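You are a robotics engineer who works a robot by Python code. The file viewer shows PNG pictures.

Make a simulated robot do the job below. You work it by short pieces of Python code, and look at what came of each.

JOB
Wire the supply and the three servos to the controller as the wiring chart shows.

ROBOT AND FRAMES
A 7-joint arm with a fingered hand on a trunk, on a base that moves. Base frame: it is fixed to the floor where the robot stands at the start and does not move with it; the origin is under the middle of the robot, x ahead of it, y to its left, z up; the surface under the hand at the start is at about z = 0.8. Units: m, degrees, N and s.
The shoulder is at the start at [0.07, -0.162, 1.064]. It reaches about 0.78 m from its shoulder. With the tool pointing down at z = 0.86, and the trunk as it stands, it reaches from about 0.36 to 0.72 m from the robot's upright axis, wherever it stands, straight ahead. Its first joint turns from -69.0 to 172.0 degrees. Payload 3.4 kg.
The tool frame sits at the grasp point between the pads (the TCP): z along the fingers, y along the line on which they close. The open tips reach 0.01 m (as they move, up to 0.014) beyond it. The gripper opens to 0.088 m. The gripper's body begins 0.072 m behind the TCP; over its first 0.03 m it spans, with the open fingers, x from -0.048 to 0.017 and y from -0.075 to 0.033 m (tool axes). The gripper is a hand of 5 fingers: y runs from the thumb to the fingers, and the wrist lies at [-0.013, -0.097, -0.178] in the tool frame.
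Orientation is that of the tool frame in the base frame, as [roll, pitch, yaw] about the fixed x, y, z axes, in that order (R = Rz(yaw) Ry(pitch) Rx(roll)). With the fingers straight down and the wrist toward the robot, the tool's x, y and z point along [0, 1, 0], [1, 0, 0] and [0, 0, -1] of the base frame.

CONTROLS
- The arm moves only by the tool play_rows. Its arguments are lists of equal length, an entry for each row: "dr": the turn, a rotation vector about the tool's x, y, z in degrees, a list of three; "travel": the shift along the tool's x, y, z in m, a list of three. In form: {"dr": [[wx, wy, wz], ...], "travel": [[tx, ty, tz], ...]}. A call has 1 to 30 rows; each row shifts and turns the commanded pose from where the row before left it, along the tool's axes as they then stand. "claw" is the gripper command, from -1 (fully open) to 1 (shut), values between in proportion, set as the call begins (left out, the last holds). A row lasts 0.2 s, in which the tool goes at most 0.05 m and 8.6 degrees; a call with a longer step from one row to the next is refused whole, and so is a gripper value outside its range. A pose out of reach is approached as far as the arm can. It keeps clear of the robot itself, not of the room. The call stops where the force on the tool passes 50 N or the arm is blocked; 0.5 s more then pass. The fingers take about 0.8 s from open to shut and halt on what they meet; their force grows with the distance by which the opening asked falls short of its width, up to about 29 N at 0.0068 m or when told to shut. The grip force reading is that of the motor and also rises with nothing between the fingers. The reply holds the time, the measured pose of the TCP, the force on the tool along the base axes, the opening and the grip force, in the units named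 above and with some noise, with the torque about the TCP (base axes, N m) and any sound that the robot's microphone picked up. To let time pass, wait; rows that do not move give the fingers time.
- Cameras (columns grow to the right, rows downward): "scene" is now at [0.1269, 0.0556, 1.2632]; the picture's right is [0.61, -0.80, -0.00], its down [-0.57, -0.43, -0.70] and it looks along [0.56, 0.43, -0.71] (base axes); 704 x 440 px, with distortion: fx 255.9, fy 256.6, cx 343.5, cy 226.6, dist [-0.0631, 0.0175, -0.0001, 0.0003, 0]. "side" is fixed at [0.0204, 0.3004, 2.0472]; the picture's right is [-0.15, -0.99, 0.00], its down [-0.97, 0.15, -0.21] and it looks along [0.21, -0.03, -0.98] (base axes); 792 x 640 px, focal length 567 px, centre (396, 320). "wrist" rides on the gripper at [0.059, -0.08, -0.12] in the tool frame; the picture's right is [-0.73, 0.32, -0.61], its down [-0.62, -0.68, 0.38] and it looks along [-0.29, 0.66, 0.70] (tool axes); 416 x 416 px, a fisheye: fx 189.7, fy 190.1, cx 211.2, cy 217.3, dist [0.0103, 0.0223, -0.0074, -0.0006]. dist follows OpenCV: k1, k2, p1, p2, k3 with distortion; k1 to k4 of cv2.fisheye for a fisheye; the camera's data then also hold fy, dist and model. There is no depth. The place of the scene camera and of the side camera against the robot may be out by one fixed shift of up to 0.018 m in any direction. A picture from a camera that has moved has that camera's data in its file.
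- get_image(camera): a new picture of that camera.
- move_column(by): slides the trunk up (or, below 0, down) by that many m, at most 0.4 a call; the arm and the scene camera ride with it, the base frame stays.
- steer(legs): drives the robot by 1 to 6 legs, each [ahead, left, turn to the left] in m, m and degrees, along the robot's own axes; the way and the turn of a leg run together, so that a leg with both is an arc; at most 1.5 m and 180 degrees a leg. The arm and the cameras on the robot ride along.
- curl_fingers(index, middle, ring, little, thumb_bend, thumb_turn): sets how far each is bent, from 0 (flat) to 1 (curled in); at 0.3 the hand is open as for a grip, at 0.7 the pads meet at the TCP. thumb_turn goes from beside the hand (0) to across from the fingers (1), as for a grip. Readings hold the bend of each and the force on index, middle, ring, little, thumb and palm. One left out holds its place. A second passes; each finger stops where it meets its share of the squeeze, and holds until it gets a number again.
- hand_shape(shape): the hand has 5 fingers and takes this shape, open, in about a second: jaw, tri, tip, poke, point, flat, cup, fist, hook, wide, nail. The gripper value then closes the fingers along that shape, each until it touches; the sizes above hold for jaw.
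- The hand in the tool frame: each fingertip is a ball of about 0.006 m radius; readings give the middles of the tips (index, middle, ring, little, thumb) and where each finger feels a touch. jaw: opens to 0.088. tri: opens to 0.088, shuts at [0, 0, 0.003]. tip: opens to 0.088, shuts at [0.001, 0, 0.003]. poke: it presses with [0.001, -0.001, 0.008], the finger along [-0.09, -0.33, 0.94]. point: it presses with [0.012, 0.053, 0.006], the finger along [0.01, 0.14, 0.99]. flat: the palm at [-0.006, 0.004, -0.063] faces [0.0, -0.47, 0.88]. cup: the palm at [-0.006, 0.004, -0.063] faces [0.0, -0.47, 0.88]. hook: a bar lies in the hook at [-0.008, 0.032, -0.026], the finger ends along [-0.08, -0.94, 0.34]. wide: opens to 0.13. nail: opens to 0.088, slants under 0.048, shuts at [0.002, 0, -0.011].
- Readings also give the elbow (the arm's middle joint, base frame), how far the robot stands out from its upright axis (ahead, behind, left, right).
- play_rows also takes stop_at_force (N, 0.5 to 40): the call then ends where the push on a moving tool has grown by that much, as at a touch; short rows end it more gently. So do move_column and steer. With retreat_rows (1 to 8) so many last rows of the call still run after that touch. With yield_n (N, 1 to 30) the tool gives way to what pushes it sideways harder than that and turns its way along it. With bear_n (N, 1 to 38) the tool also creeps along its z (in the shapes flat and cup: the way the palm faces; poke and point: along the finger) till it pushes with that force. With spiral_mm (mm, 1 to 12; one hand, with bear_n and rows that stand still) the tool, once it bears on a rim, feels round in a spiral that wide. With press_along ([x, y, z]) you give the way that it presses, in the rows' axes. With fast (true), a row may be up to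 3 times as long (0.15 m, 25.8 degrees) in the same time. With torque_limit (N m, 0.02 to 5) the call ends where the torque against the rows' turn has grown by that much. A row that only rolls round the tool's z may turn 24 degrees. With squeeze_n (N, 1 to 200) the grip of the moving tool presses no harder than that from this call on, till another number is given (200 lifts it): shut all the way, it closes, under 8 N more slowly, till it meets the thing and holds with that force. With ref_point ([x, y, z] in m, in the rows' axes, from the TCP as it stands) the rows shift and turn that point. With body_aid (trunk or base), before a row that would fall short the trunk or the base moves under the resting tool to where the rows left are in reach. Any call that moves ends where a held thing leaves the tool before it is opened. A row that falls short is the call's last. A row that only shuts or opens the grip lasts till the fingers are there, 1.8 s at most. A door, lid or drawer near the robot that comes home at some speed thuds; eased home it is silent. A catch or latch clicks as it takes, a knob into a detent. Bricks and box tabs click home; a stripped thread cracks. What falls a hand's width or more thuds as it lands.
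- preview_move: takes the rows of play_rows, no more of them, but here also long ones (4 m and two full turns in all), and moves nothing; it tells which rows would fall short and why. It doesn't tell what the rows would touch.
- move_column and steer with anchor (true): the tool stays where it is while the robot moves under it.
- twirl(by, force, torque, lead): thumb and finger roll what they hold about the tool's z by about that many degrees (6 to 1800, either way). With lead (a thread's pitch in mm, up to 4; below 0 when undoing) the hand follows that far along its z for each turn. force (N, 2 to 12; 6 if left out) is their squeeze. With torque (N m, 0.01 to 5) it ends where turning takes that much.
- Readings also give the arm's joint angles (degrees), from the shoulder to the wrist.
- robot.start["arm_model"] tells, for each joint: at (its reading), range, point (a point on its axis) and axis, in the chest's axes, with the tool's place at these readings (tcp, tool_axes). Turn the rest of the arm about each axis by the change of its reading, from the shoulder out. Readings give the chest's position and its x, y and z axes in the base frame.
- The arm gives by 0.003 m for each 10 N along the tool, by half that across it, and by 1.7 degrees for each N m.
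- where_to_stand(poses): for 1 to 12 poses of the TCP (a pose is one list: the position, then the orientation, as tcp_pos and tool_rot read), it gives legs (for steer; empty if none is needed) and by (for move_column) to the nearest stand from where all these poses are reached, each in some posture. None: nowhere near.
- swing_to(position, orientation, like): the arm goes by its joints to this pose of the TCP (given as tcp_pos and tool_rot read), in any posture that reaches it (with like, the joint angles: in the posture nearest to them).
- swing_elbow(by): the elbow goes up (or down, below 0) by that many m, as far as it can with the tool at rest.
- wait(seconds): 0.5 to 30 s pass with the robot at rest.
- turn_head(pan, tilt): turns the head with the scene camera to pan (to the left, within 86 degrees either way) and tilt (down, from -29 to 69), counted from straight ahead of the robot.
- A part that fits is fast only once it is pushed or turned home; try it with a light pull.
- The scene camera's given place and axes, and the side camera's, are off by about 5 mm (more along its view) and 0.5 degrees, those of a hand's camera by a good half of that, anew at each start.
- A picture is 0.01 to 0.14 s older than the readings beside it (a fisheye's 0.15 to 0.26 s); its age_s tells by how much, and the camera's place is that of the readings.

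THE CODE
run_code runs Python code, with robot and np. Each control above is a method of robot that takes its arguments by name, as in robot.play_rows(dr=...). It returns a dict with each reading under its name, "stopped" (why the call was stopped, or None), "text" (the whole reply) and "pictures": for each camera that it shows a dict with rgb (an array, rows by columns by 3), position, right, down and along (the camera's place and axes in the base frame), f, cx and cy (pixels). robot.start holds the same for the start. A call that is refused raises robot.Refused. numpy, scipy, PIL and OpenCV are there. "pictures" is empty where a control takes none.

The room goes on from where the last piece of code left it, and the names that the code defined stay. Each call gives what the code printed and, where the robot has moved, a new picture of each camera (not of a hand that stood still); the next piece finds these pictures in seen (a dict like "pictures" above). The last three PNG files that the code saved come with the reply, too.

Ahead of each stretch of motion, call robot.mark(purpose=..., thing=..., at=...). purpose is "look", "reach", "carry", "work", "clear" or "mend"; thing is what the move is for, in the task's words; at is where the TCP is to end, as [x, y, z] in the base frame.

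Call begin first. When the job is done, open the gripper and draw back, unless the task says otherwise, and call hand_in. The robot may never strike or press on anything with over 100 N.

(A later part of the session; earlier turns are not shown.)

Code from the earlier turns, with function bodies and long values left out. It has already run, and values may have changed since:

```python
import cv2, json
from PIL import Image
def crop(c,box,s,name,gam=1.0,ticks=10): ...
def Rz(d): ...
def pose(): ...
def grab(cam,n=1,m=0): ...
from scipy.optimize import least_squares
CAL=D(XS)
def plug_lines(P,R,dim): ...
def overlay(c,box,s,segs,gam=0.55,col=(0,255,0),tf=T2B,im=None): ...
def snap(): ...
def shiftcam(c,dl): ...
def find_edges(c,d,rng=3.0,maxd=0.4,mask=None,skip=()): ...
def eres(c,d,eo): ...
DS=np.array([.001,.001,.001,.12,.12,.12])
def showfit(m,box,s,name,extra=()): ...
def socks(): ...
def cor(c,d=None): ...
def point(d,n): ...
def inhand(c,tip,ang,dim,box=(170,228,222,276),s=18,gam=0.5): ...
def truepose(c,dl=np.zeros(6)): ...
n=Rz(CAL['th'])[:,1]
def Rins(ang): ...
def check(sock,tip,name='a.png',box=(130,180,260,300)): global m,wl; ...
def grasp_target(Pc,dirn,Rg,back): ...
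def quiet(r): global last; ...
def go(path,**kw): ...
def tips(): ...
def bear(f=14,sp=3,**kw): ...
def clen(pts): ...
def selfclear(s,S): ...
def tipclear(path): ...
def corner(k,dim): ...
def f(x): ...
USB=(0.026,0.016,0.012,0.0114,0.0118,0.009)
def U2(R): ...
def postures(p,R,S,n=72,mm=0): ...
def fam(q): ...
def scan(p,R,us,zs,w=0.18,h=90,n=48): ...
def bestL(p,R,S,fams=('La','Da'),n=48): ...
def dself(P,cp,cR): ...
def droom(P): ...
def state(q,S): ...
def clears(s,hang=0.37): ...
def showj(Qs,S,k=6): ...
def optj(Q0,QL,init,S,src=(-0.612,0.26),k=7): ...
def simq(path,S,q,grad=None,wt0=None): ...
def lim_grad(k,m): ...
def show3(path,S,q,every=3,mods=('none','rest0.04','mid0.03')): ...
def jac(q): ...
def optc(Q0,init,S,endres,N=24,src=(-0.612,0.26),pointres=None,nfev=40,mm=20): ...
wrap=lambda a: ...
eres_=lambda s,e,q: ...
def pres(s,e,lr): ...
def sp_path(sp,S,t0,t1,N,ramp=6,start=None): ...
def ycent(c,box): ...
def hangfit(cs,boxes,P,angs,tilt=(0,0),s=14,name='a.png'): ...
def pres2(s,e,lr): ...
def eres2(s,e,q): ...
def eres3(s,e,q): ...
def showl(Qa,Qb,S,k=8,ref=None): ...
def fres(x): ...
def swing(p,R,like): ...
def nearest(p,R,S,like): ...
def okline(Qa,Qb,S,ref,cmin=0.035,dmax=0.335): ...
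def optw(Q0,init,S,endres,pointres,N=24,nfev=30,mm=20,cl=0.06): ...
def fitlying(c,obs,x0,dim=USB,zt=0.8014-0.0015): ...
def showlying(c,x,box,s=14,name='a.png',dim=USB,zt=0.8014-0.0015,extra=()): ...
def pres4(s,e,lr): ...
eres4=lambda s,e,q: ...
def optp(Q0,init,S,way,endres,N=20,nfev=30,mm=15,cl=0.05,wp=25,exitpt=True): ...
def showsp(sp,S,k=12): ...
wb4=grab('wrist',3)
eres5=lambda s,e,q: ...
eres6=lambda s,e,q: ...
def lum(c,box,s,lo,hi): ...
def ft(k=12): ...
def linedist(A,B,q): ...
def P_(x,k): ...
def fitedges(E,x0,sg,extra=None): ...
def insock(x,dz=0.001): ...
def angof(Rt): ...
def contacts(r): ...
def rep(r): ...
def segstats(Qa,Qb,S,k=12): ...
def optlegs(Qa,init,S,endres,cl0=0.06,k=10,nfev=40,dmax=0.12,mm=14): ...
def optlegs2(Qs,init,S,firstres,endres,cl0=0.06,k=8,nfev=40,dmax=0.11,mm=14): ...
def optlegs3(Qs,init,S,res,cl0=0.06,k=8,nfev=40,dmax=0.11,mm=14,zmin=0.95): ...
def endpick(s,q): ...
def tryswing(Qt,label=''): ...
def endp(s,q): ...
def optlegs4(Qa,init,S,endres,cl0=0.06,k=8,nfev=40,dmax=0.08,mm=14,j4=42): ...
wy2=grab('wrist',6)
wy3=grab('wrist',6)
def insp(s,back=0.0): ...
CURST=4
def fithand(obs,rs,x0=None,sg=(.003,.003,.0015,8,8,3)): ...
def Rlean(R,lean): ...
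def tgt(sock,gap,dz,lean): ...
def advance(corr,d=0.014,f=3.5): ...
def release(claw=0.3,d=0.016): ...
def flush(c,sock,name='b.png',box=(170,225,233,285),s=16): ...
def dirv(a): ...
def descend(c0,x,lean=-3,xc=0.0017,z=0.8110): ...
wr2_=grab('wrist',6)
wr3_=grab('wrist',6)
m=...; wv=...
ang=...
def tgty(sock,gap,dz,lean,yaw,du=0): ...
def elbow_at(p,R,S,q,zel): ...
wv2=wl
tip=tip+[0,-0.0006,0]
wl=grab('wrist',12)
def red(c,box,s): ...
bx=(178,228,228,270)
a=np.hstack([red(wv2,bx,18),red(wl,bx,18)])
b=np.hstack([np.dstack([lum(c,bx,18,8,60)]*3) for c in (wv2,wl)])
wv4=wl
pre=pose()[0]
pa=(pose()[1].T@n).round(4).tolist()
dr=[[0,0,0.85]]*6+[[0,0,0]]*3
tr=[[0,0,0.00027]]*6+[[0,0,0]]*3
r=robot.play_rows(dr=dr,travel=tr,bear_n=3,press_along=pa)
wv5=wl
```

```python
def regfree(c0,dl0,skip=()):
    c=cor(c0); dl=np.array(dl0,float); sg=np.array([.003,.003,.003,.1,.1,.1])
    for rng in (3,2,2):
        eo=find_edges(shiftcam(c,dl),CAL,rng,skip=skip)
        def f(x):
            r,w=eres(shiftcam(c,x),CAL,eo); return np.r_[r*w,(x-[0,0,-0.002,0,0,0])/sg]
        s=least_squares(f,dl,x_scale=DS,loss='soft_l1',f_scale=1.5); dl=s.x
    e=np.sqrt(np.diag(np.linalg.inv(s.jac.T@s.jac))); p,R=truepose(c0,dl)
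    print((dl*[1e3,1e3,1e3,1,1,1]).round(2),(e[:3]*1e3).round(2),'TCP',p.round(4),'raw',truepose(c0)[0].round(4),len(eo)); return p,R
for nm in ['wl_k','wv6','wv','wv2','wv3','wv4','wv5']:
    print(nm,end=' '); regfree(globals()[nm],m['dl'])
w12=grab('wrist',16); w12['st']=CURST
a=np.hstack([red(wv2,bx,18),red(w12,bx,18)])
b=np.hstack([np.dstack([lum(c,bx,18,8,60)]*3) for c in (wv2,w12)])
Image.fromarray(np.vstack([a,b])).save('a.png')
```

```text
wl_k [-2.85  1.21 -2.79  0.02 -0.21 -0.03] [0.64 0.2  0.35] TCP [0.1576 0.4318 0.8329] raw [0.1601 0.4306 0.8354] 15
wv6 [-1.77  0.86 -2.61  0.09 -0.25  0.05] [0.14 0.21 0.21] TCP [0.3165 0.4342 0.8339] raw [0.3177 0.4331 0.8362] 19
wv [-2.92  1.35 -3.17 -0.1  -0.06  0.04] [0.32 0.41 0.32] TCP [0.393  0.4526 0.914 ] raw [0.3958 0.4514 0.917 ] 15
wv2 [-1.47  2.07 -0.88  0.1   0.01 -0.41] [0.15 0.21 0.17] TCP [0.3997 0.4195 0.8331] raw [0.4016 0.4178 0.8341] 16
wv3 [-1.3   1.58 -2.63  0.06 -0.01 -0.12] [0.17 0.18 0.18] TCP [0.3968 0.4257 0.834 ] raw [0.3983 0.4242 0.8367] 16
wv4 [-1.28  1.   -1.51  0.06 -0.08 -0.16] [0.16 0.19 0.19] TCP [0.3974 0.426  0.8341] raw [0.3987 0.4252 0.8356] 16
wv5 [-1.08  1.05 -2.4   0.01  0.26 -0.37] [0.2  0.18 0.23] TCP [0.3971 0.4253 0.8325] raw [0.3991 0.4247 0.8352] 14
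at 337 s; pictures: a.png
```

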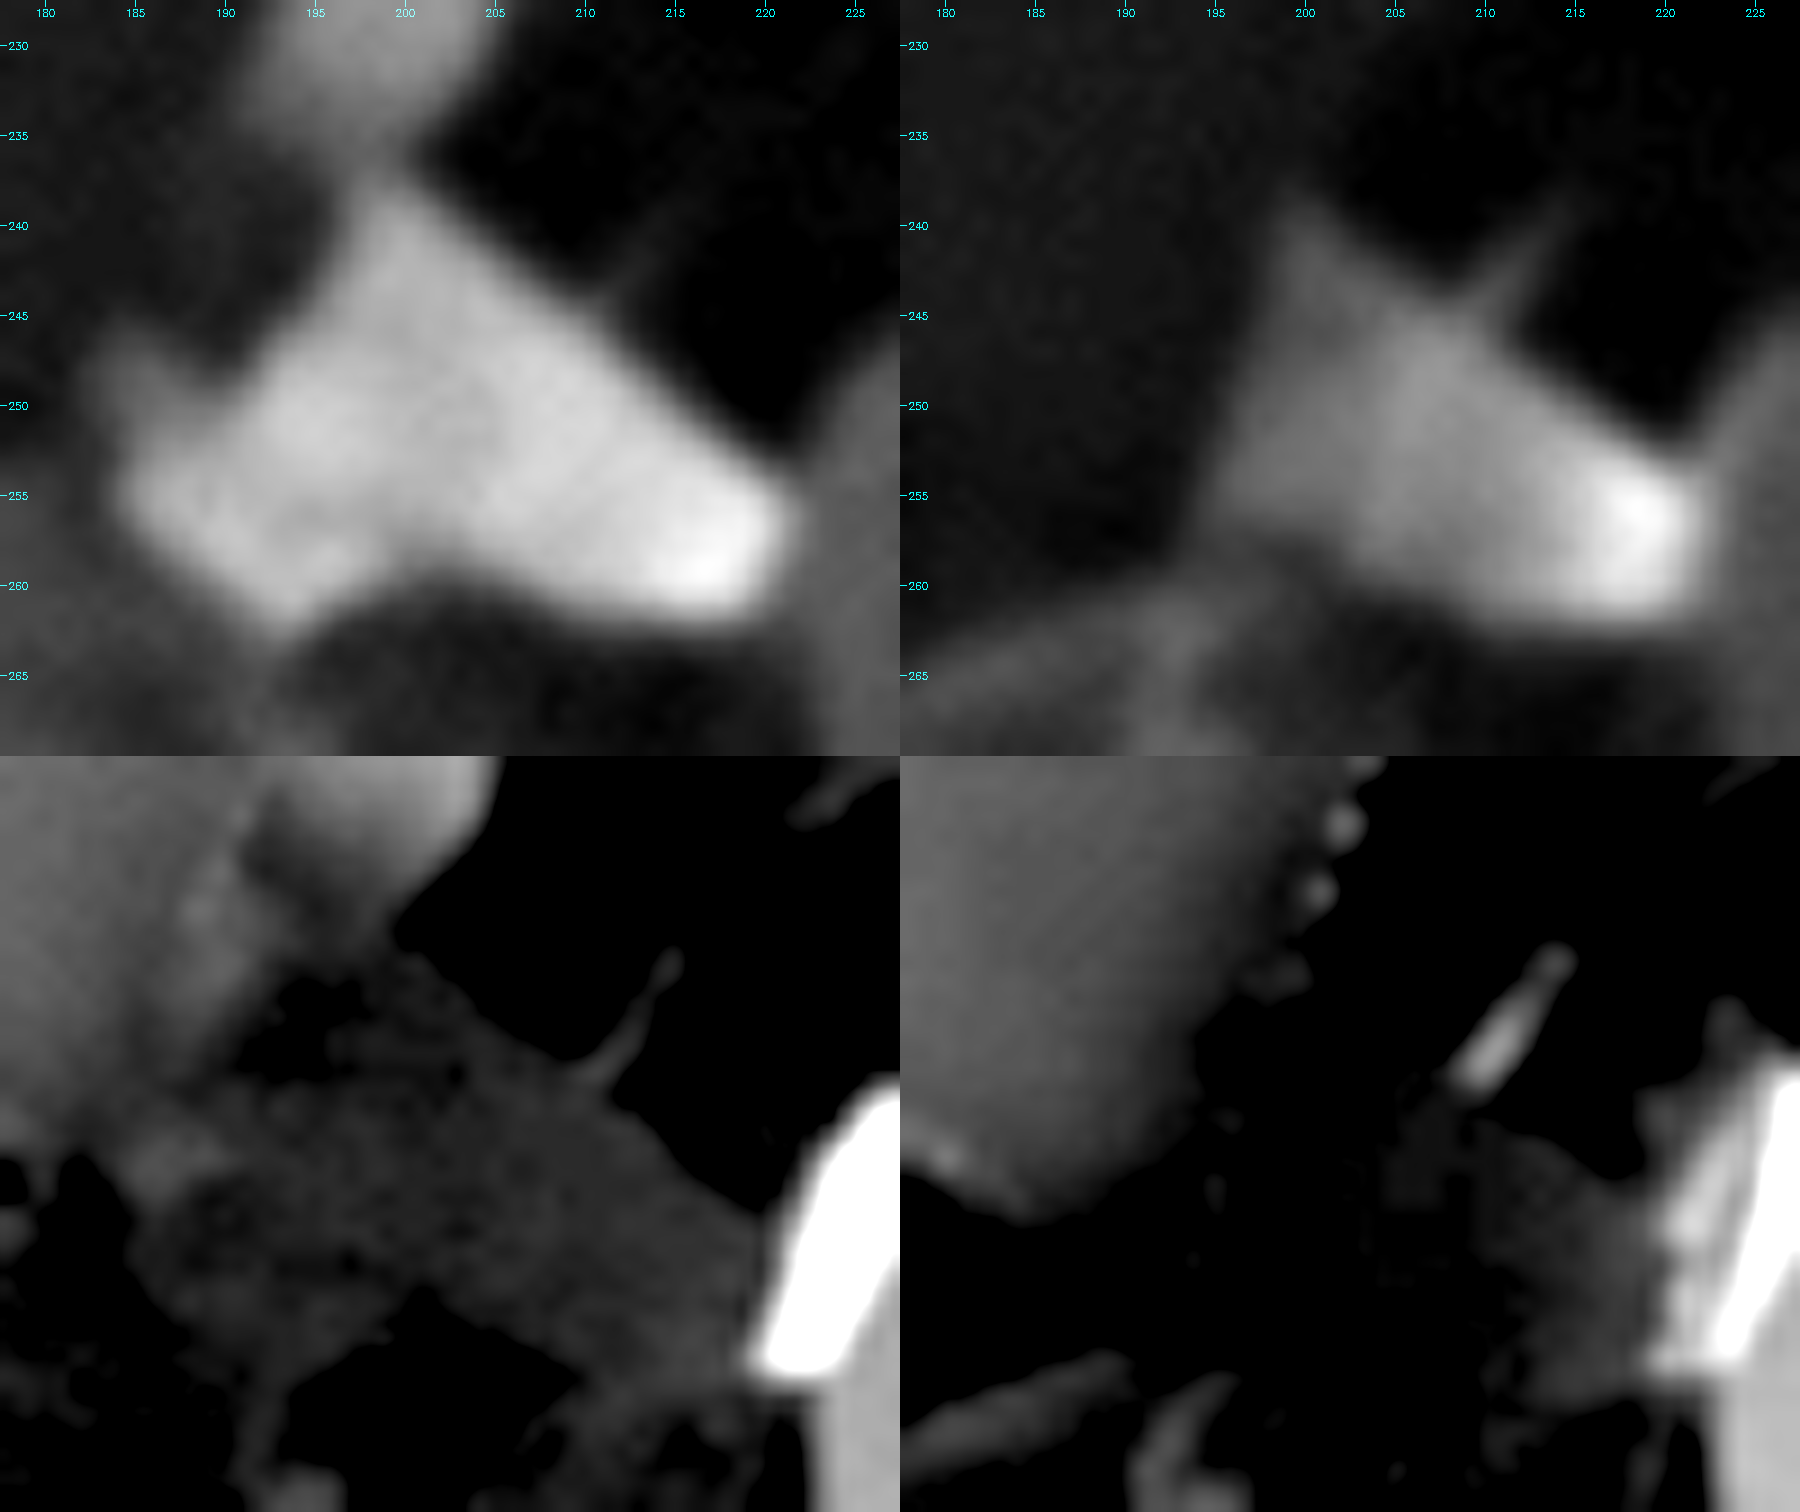

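```python
r=bear(11,3,squeeze_n=20); rep(r); print(r['stopped'])
def check2(sock,tip,name='a.png',box=(140,190,250,300)):
    global m,wl
    wl=grab('wrist',6); wl['st']=CURST
    c=cor(wl); dl=np.array(m['dl'],float); sg=np.array([.003,.003,.001,.1,.1,.1])
    for rng in (3.5,2.5,2):
        eo=find_edges(shiftcam(c,dl),CAL,rng)
        def f(x):
            r,w=eres(shiftcam(c,x),CAL,eo); return np.r_[r*w,(x-[0,0,-0.0023,0,0,0])/sg]
        dl=least_squares(f,dl,x_scale=DS,loss='soft_l1',f_scale=1.5).x
    m=dict(c=wl,pts={},eo=eo,dl=dl); showfit(m,box,8,name,socks()); p,R=truepose(wl,dl)
    print('reg',(dl*[1e3,1e3,1e3,1,1,1]).round(2),'TCP',p.round(4),'tip-socket',((p+R@tip-point(CAL,sock))*1000).round(1)); return p,R
p,R=check2('v2',tip); wv7=wl
Image.fromarray(inhand(wv7,tip,ang,USB,box=(168,225,228,285),s=16,gam=0.5)).save('b.png')
```

```text
t 346.4 stop stopped in row 5: it sank and bears agai p [0.3979 0.4327 0.8306] phi 81.8 zdir [ 0.034 -0.042 -0.999] F [ -2.4 -10.    0.4] w 0.0059 gf 20.4
   q [63.7, 29.3, 115.2, 66.1, -70.0, -31.5, -7.7] el [0.051 0.472 1.1  ] stand [-0.284  0.175 90.071  1.223]
    stopped in row 5: it sank and bears again, or is held from two sides; the commanded pose is now the measured one [] ['mean force: [-5.7, -2.53, 0.13]', 'the tool went since the first touch: [0.0085, 0.0023, -0.0019]'] [ 0.8  9.9 -4.1] [0.0, 0.06, 0.06]
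   tips [0.0076, 0.008, 0.0021] [-0.0037, -0.0114, 0.0017] touch [[0.0072, 0.0044, 0.0025], [-0.0074, 0.0056, 0.0026], None, None, [-0.0041, -0.0096, 0.0013]] [6.6, 11.4, 0.0, 0.1, 20.4, 0.0]
    [] T [-0.05  0.03  0.06] [[0.0076, 0.008, 0.0021], [-0.007, 0.0097, 0.0025], [-0.0037, -0.0114, 0.0017]] [6.6, 11.4, 0.0, 0.1, 20.4, 0.0] mF [-0.9 -6.2  0.1]
stopped in row 5: it sank and bears again, or is held from two sides; the commanded pose is now the measured one
reg [-2.22  2.05 -2.73 -0.02 -0.2  -0.1 ] TCP [0.3999 0.4337 0.8302] tip-socket [ 6.4  7.5 -2.5]
at 346 s; pictures: scene, wrist, side, a.png, b.png
```

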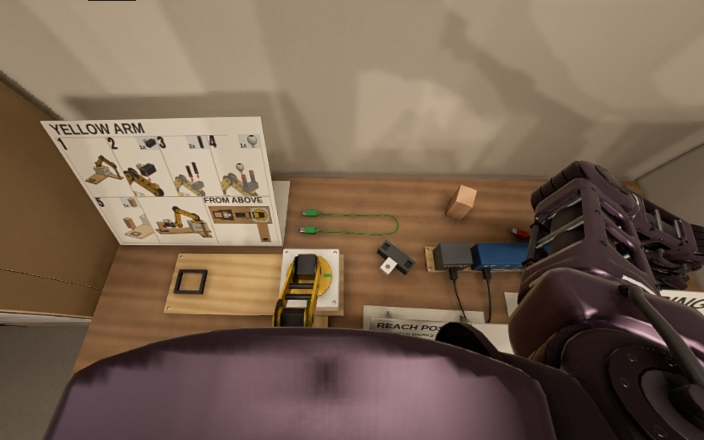

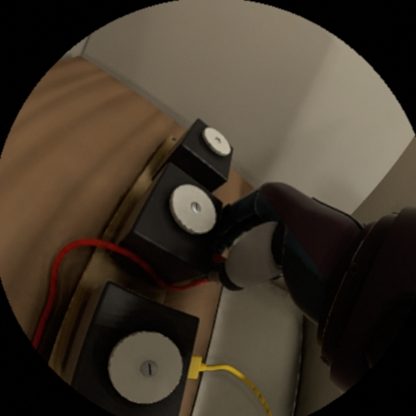

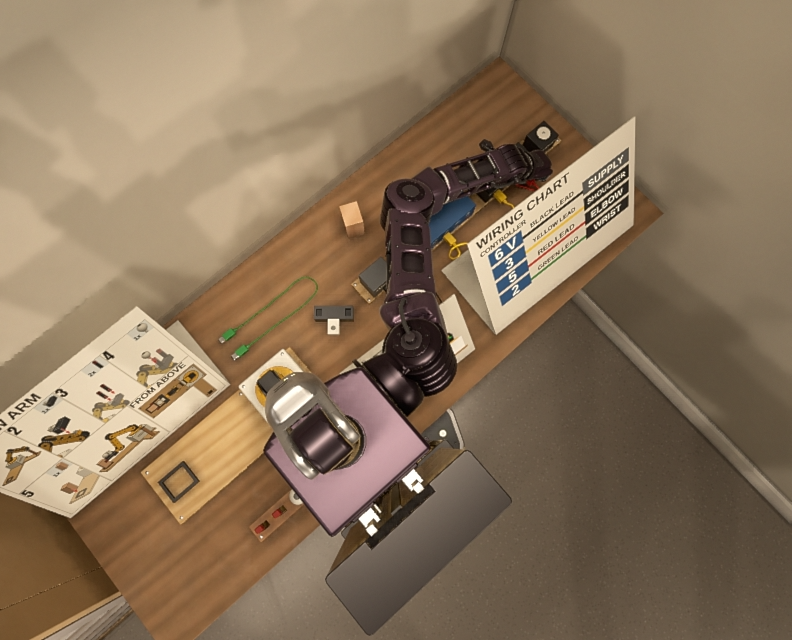

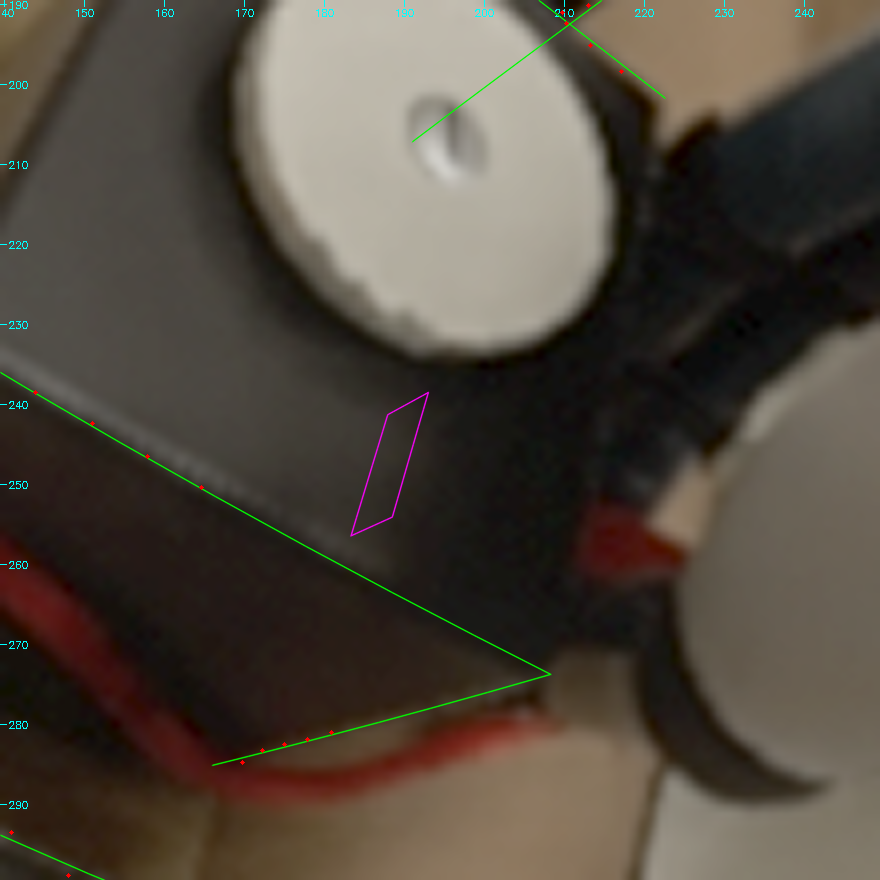

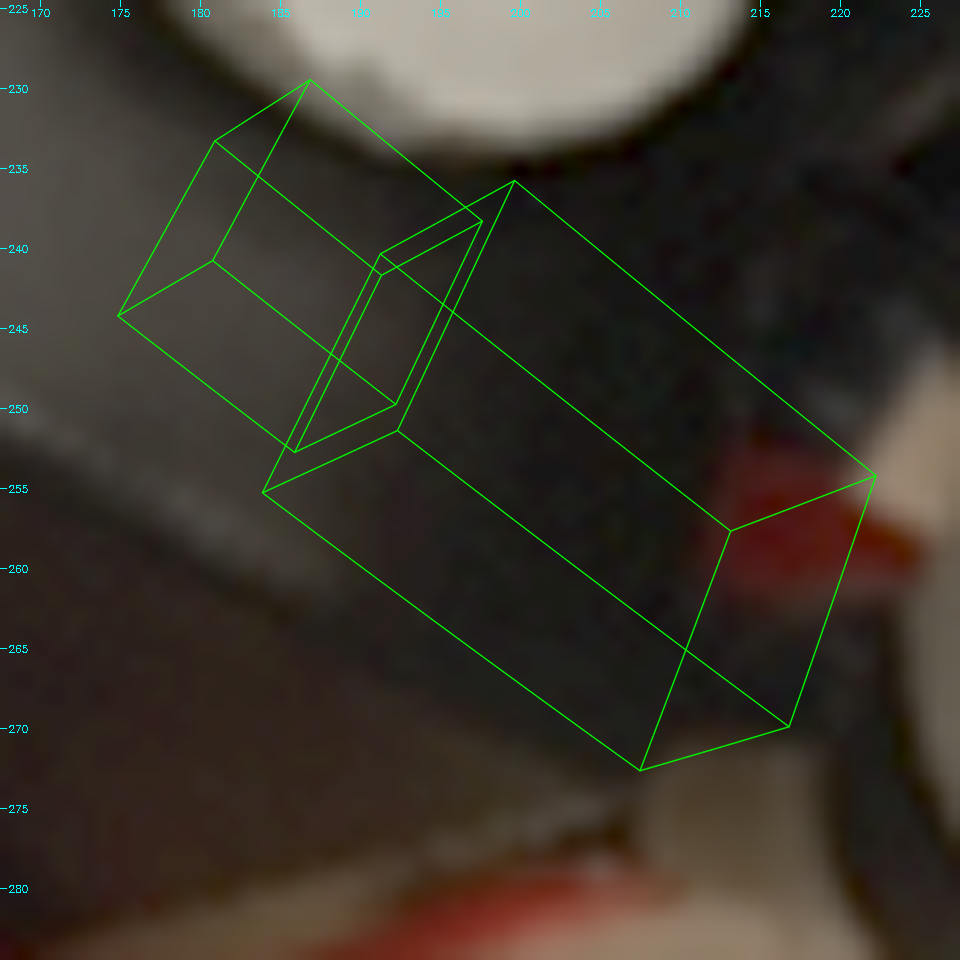

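```python
sd_=grab('side',10); sc=grab('scene',6); sc['st']=CURST
c=cor(sd_); bx2=np.array((490,150,570,215))
segs=plug_lines(point(CAL,'v2')-n*0.013,Rz(90+CAL['th']),USB)+plug_lines(point(CAL,'v1')-n*0.013,Rz(90+CAL['th']),USB)
Image.fromarray(overlay(c,bx2,16,segs)).save('a.png')
crop(sd_,tuple(bx2),16,'b.png',gam=0.6)
w12=grab('wrist',16); crop(w12,(190,230,240,290),18,'c.png',gam=0.4)
print(last['text'])
```

```text
clock: 346.4
tcp_pos: [0.5784, -0.1051, 0.8306]
tool_rot: [177.7, 2.1, 24.1]
wrist_force: [-9.8, -3.3, 0.4]
mean force: [-5.7, -2.53, 0.13]
wrist_torque: [0.0, 0.06, 0.06]
width: 0.0059
finger_force: 20.4
shape: tri
bend: [0.7, 0.67, 1.0, 1.0, 0.67, 1.0]
finger forces: [6.6, 11.4, 0.0, 0.1, 20.4, 0.0]
fingertips: [[0.0076, 0.008, 0.0021], [-0.007, 0.0097, 0.0025], [-0.0214, -0.0042, -0.0548], [-0.0304, -0.0049, -0.0593], [-0.0037, -0.0114, 0.0017]]
touch: [[0.0072, 0.0044, 0.0025], [-0.0074, 0.0056, 0.0026], -, -, [-0.0041, -0.0096, 0.0013]]
joint angles: [63.7, 29.3, 115.2, 66.1, -70.0, -31.5, -7.7]
elbow: [0.426, 0.2091, 1.0998]
joints allow a turn about the tool's z of: [0.0, 0.0]
the tool went since the first touch: [0.0085, 0.0023, -0.0019]
trunk travel left (down, up): [-0.71, 0.23]
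robot x, y, heading: [-0.0048, 0.3383, 32.5]
stands out: [0.362, 0.261, 0.261, 0.726]
chest position: [-0.0038, 0.3337, 1.2233]
chest axes: [[0.8446, 0.5354, 0.001], [-0.5354, 0.8446, 0.0021], [0.0003, -0.0023, 1.0]]
head pan, tilt: [0.0, 65.9]
stops so far: 1
stopped in row 5: it sank and bears again, or is held from two sides; the commanded pose is now the measured one
at 346 s; pictures: a.png, b.png, c.png
```

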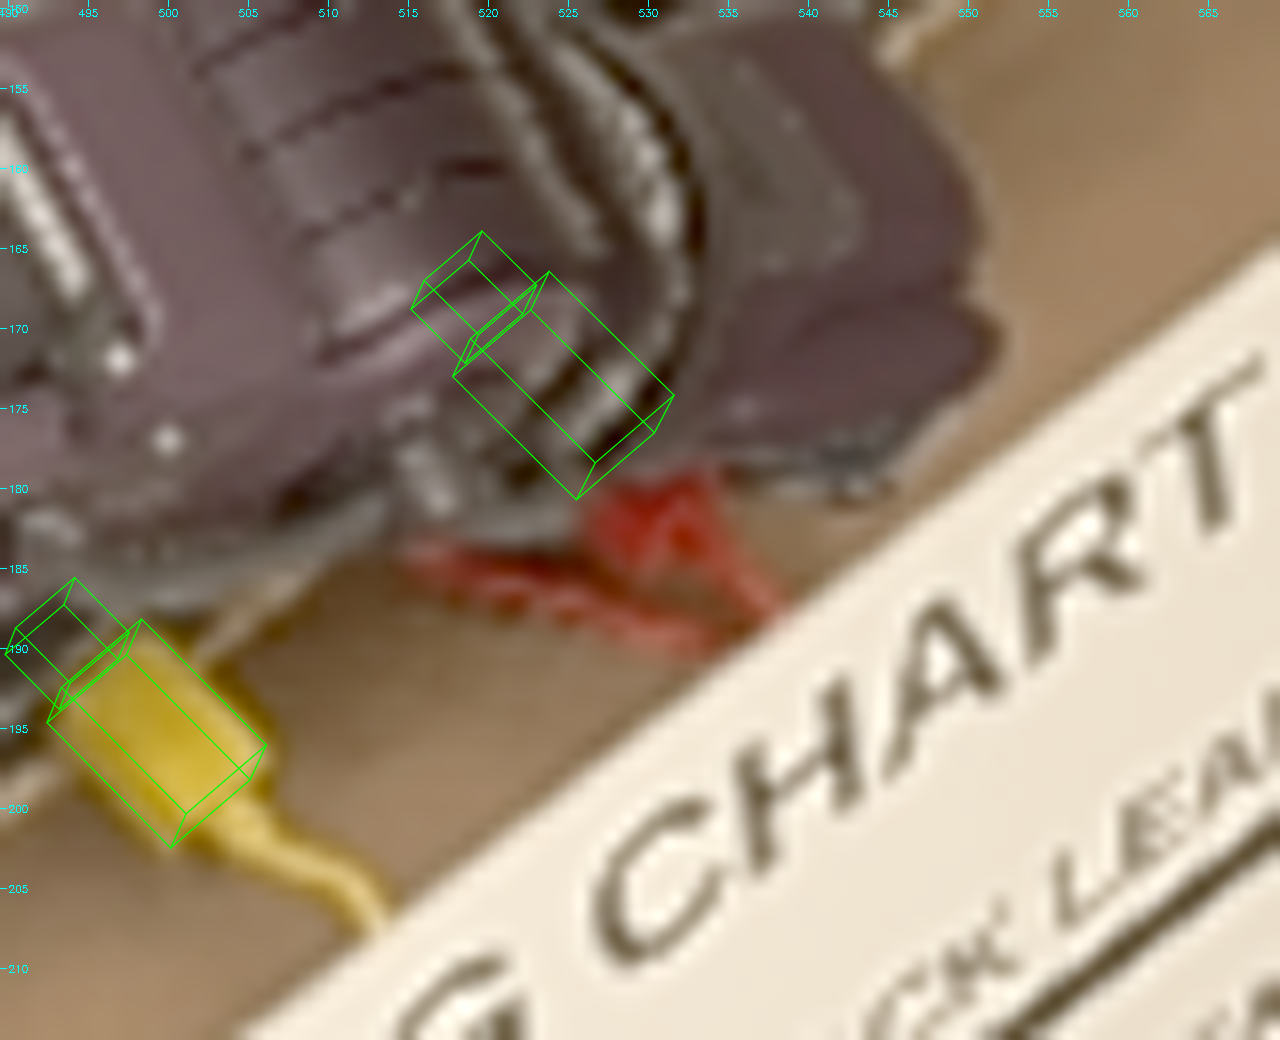

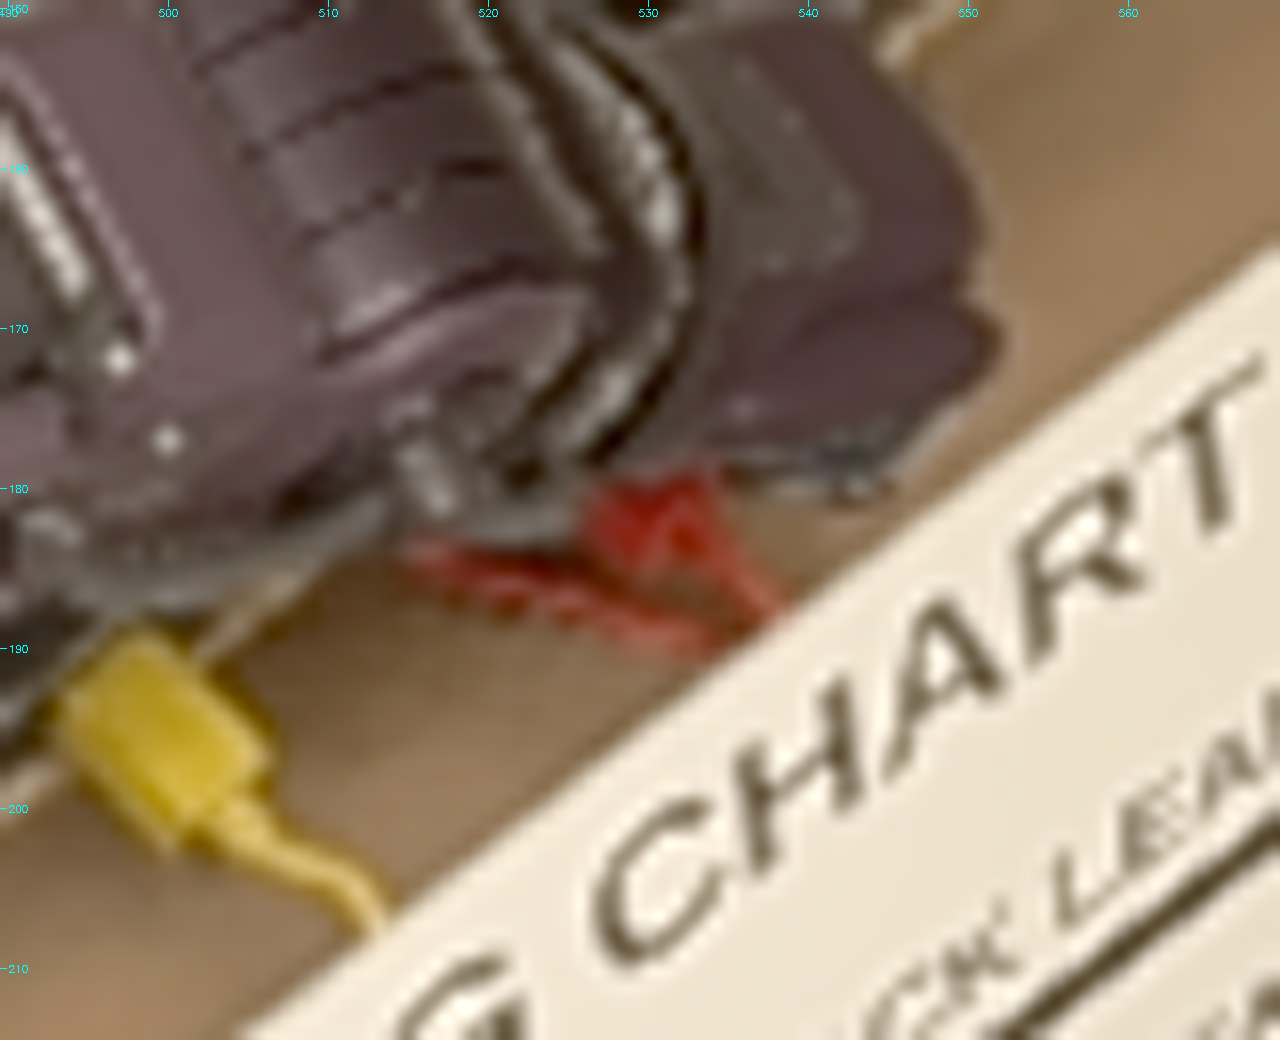

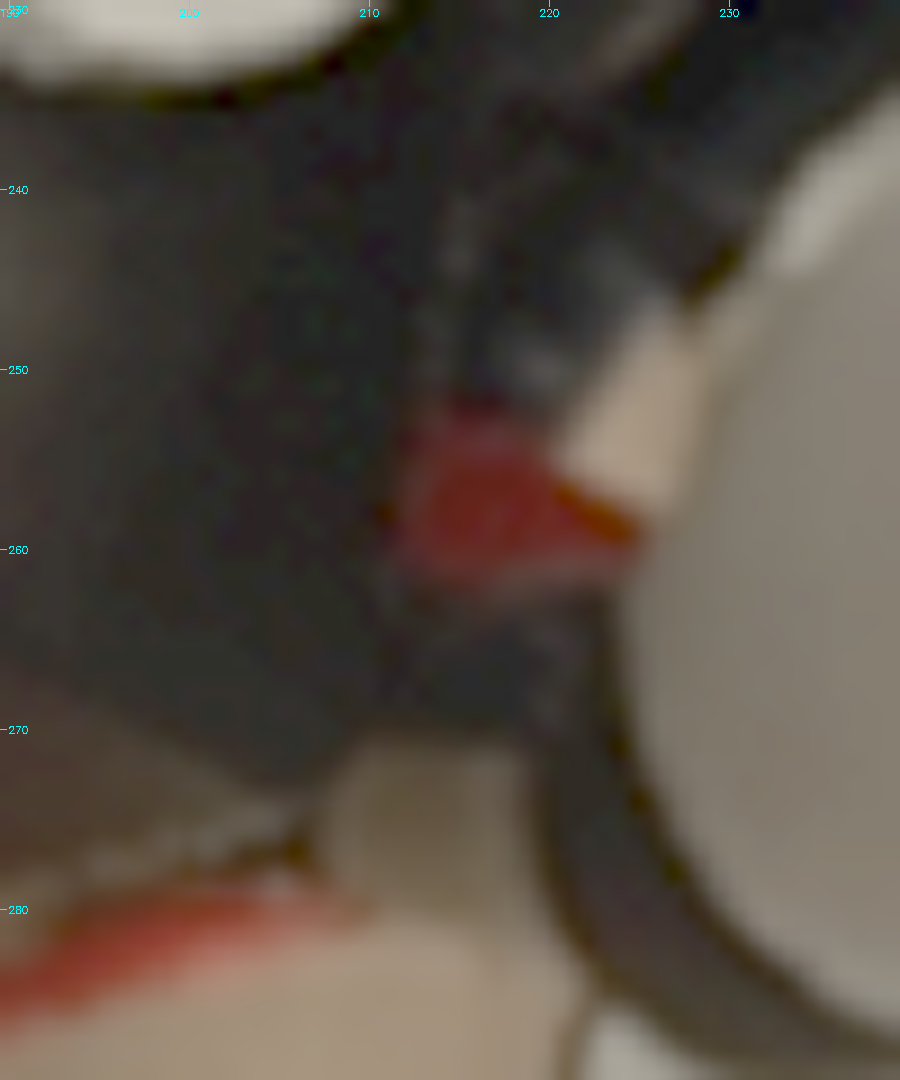

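```python
def lumn(c,box,s):
    x0,y0,x1,y1=box; im=c['rgb'][y0:y1,x0:x1].astype(np.float32); im=cv2.resize(im,None,fx=s,fy=s,interpolation=cv2.INTER_CUBIC); lo,hi=np.percentile(im,1),np.percentile(im,99.5)
    return (255*np.clip((im-lo)/(hi-lo),0,1)**0.7).astype(np.uint8)
bx3=(168,224,202,260)
row1=np.hstack([lumn(c,bx3,18) for c in (wb4,wy2,wy3)]); row2=np.hstack([lumn(c,bx3,18) for c in (wr2_,wr3_,wv)])
Image.fromarray(np.vstack([row1,row2])).save('a.png')
```

```text
at 346 s; pictures: a.png
```

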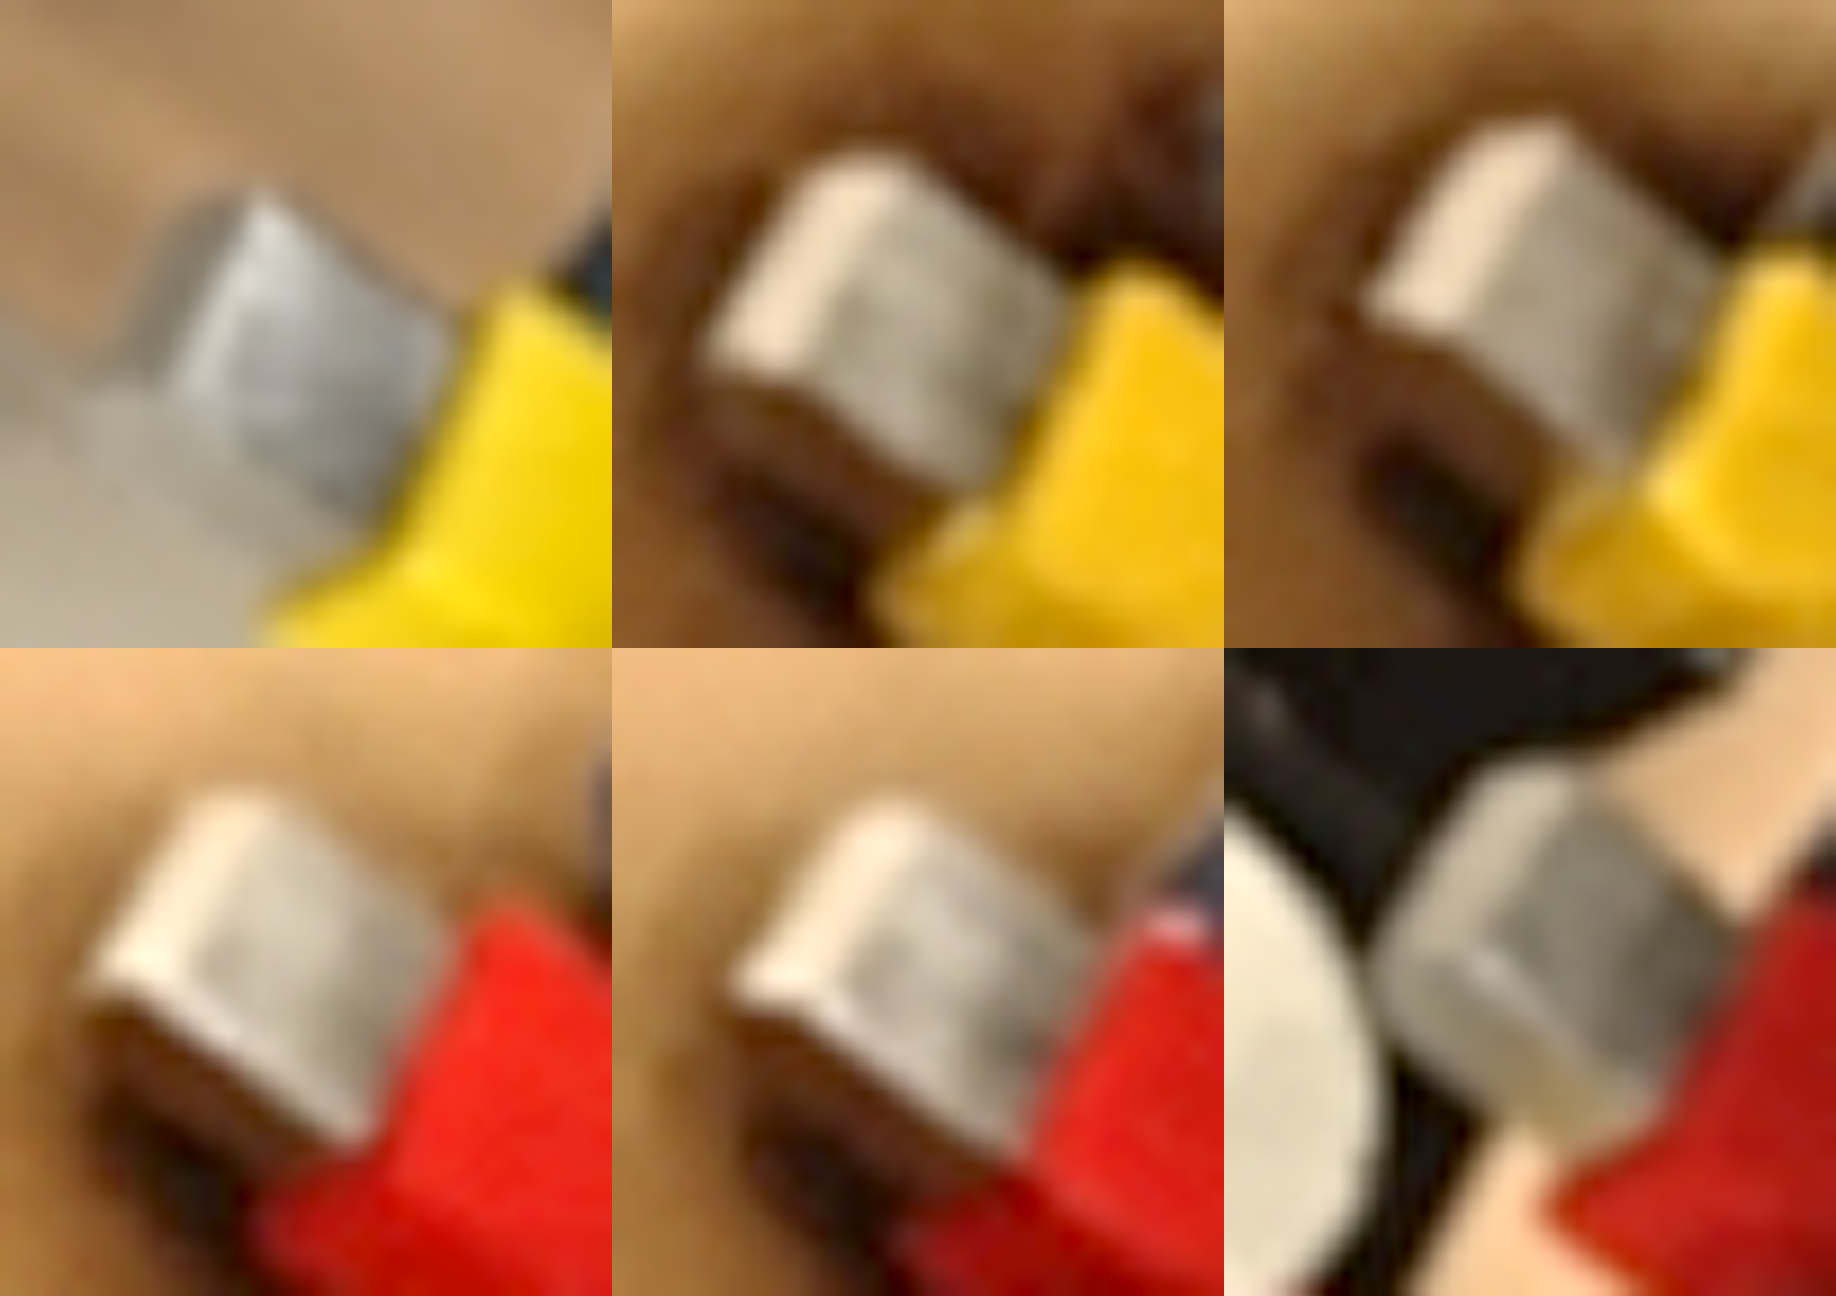

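```python
names=['wy1','wy4','wy5','wy6','wy7','wb2']
ims=[lumn(globals()[k],bx3,18) for k in names]
Image.fromarray(np.vstack([np.hstack(ims[:3]),np.hstack(ims[3:])])).save('a.png')
names=['wy8','wy9','wm','wt0','wb1','wb3']
ims=[lumn(globals()[k],bx3,18) for k in names]
Image.fromarray(np.vstack([np.hstack(ims[:3]),np.hstack(ims[3:])])).save('b.png')
```

```text
at 346 s; pictures: a.png, b.png
```

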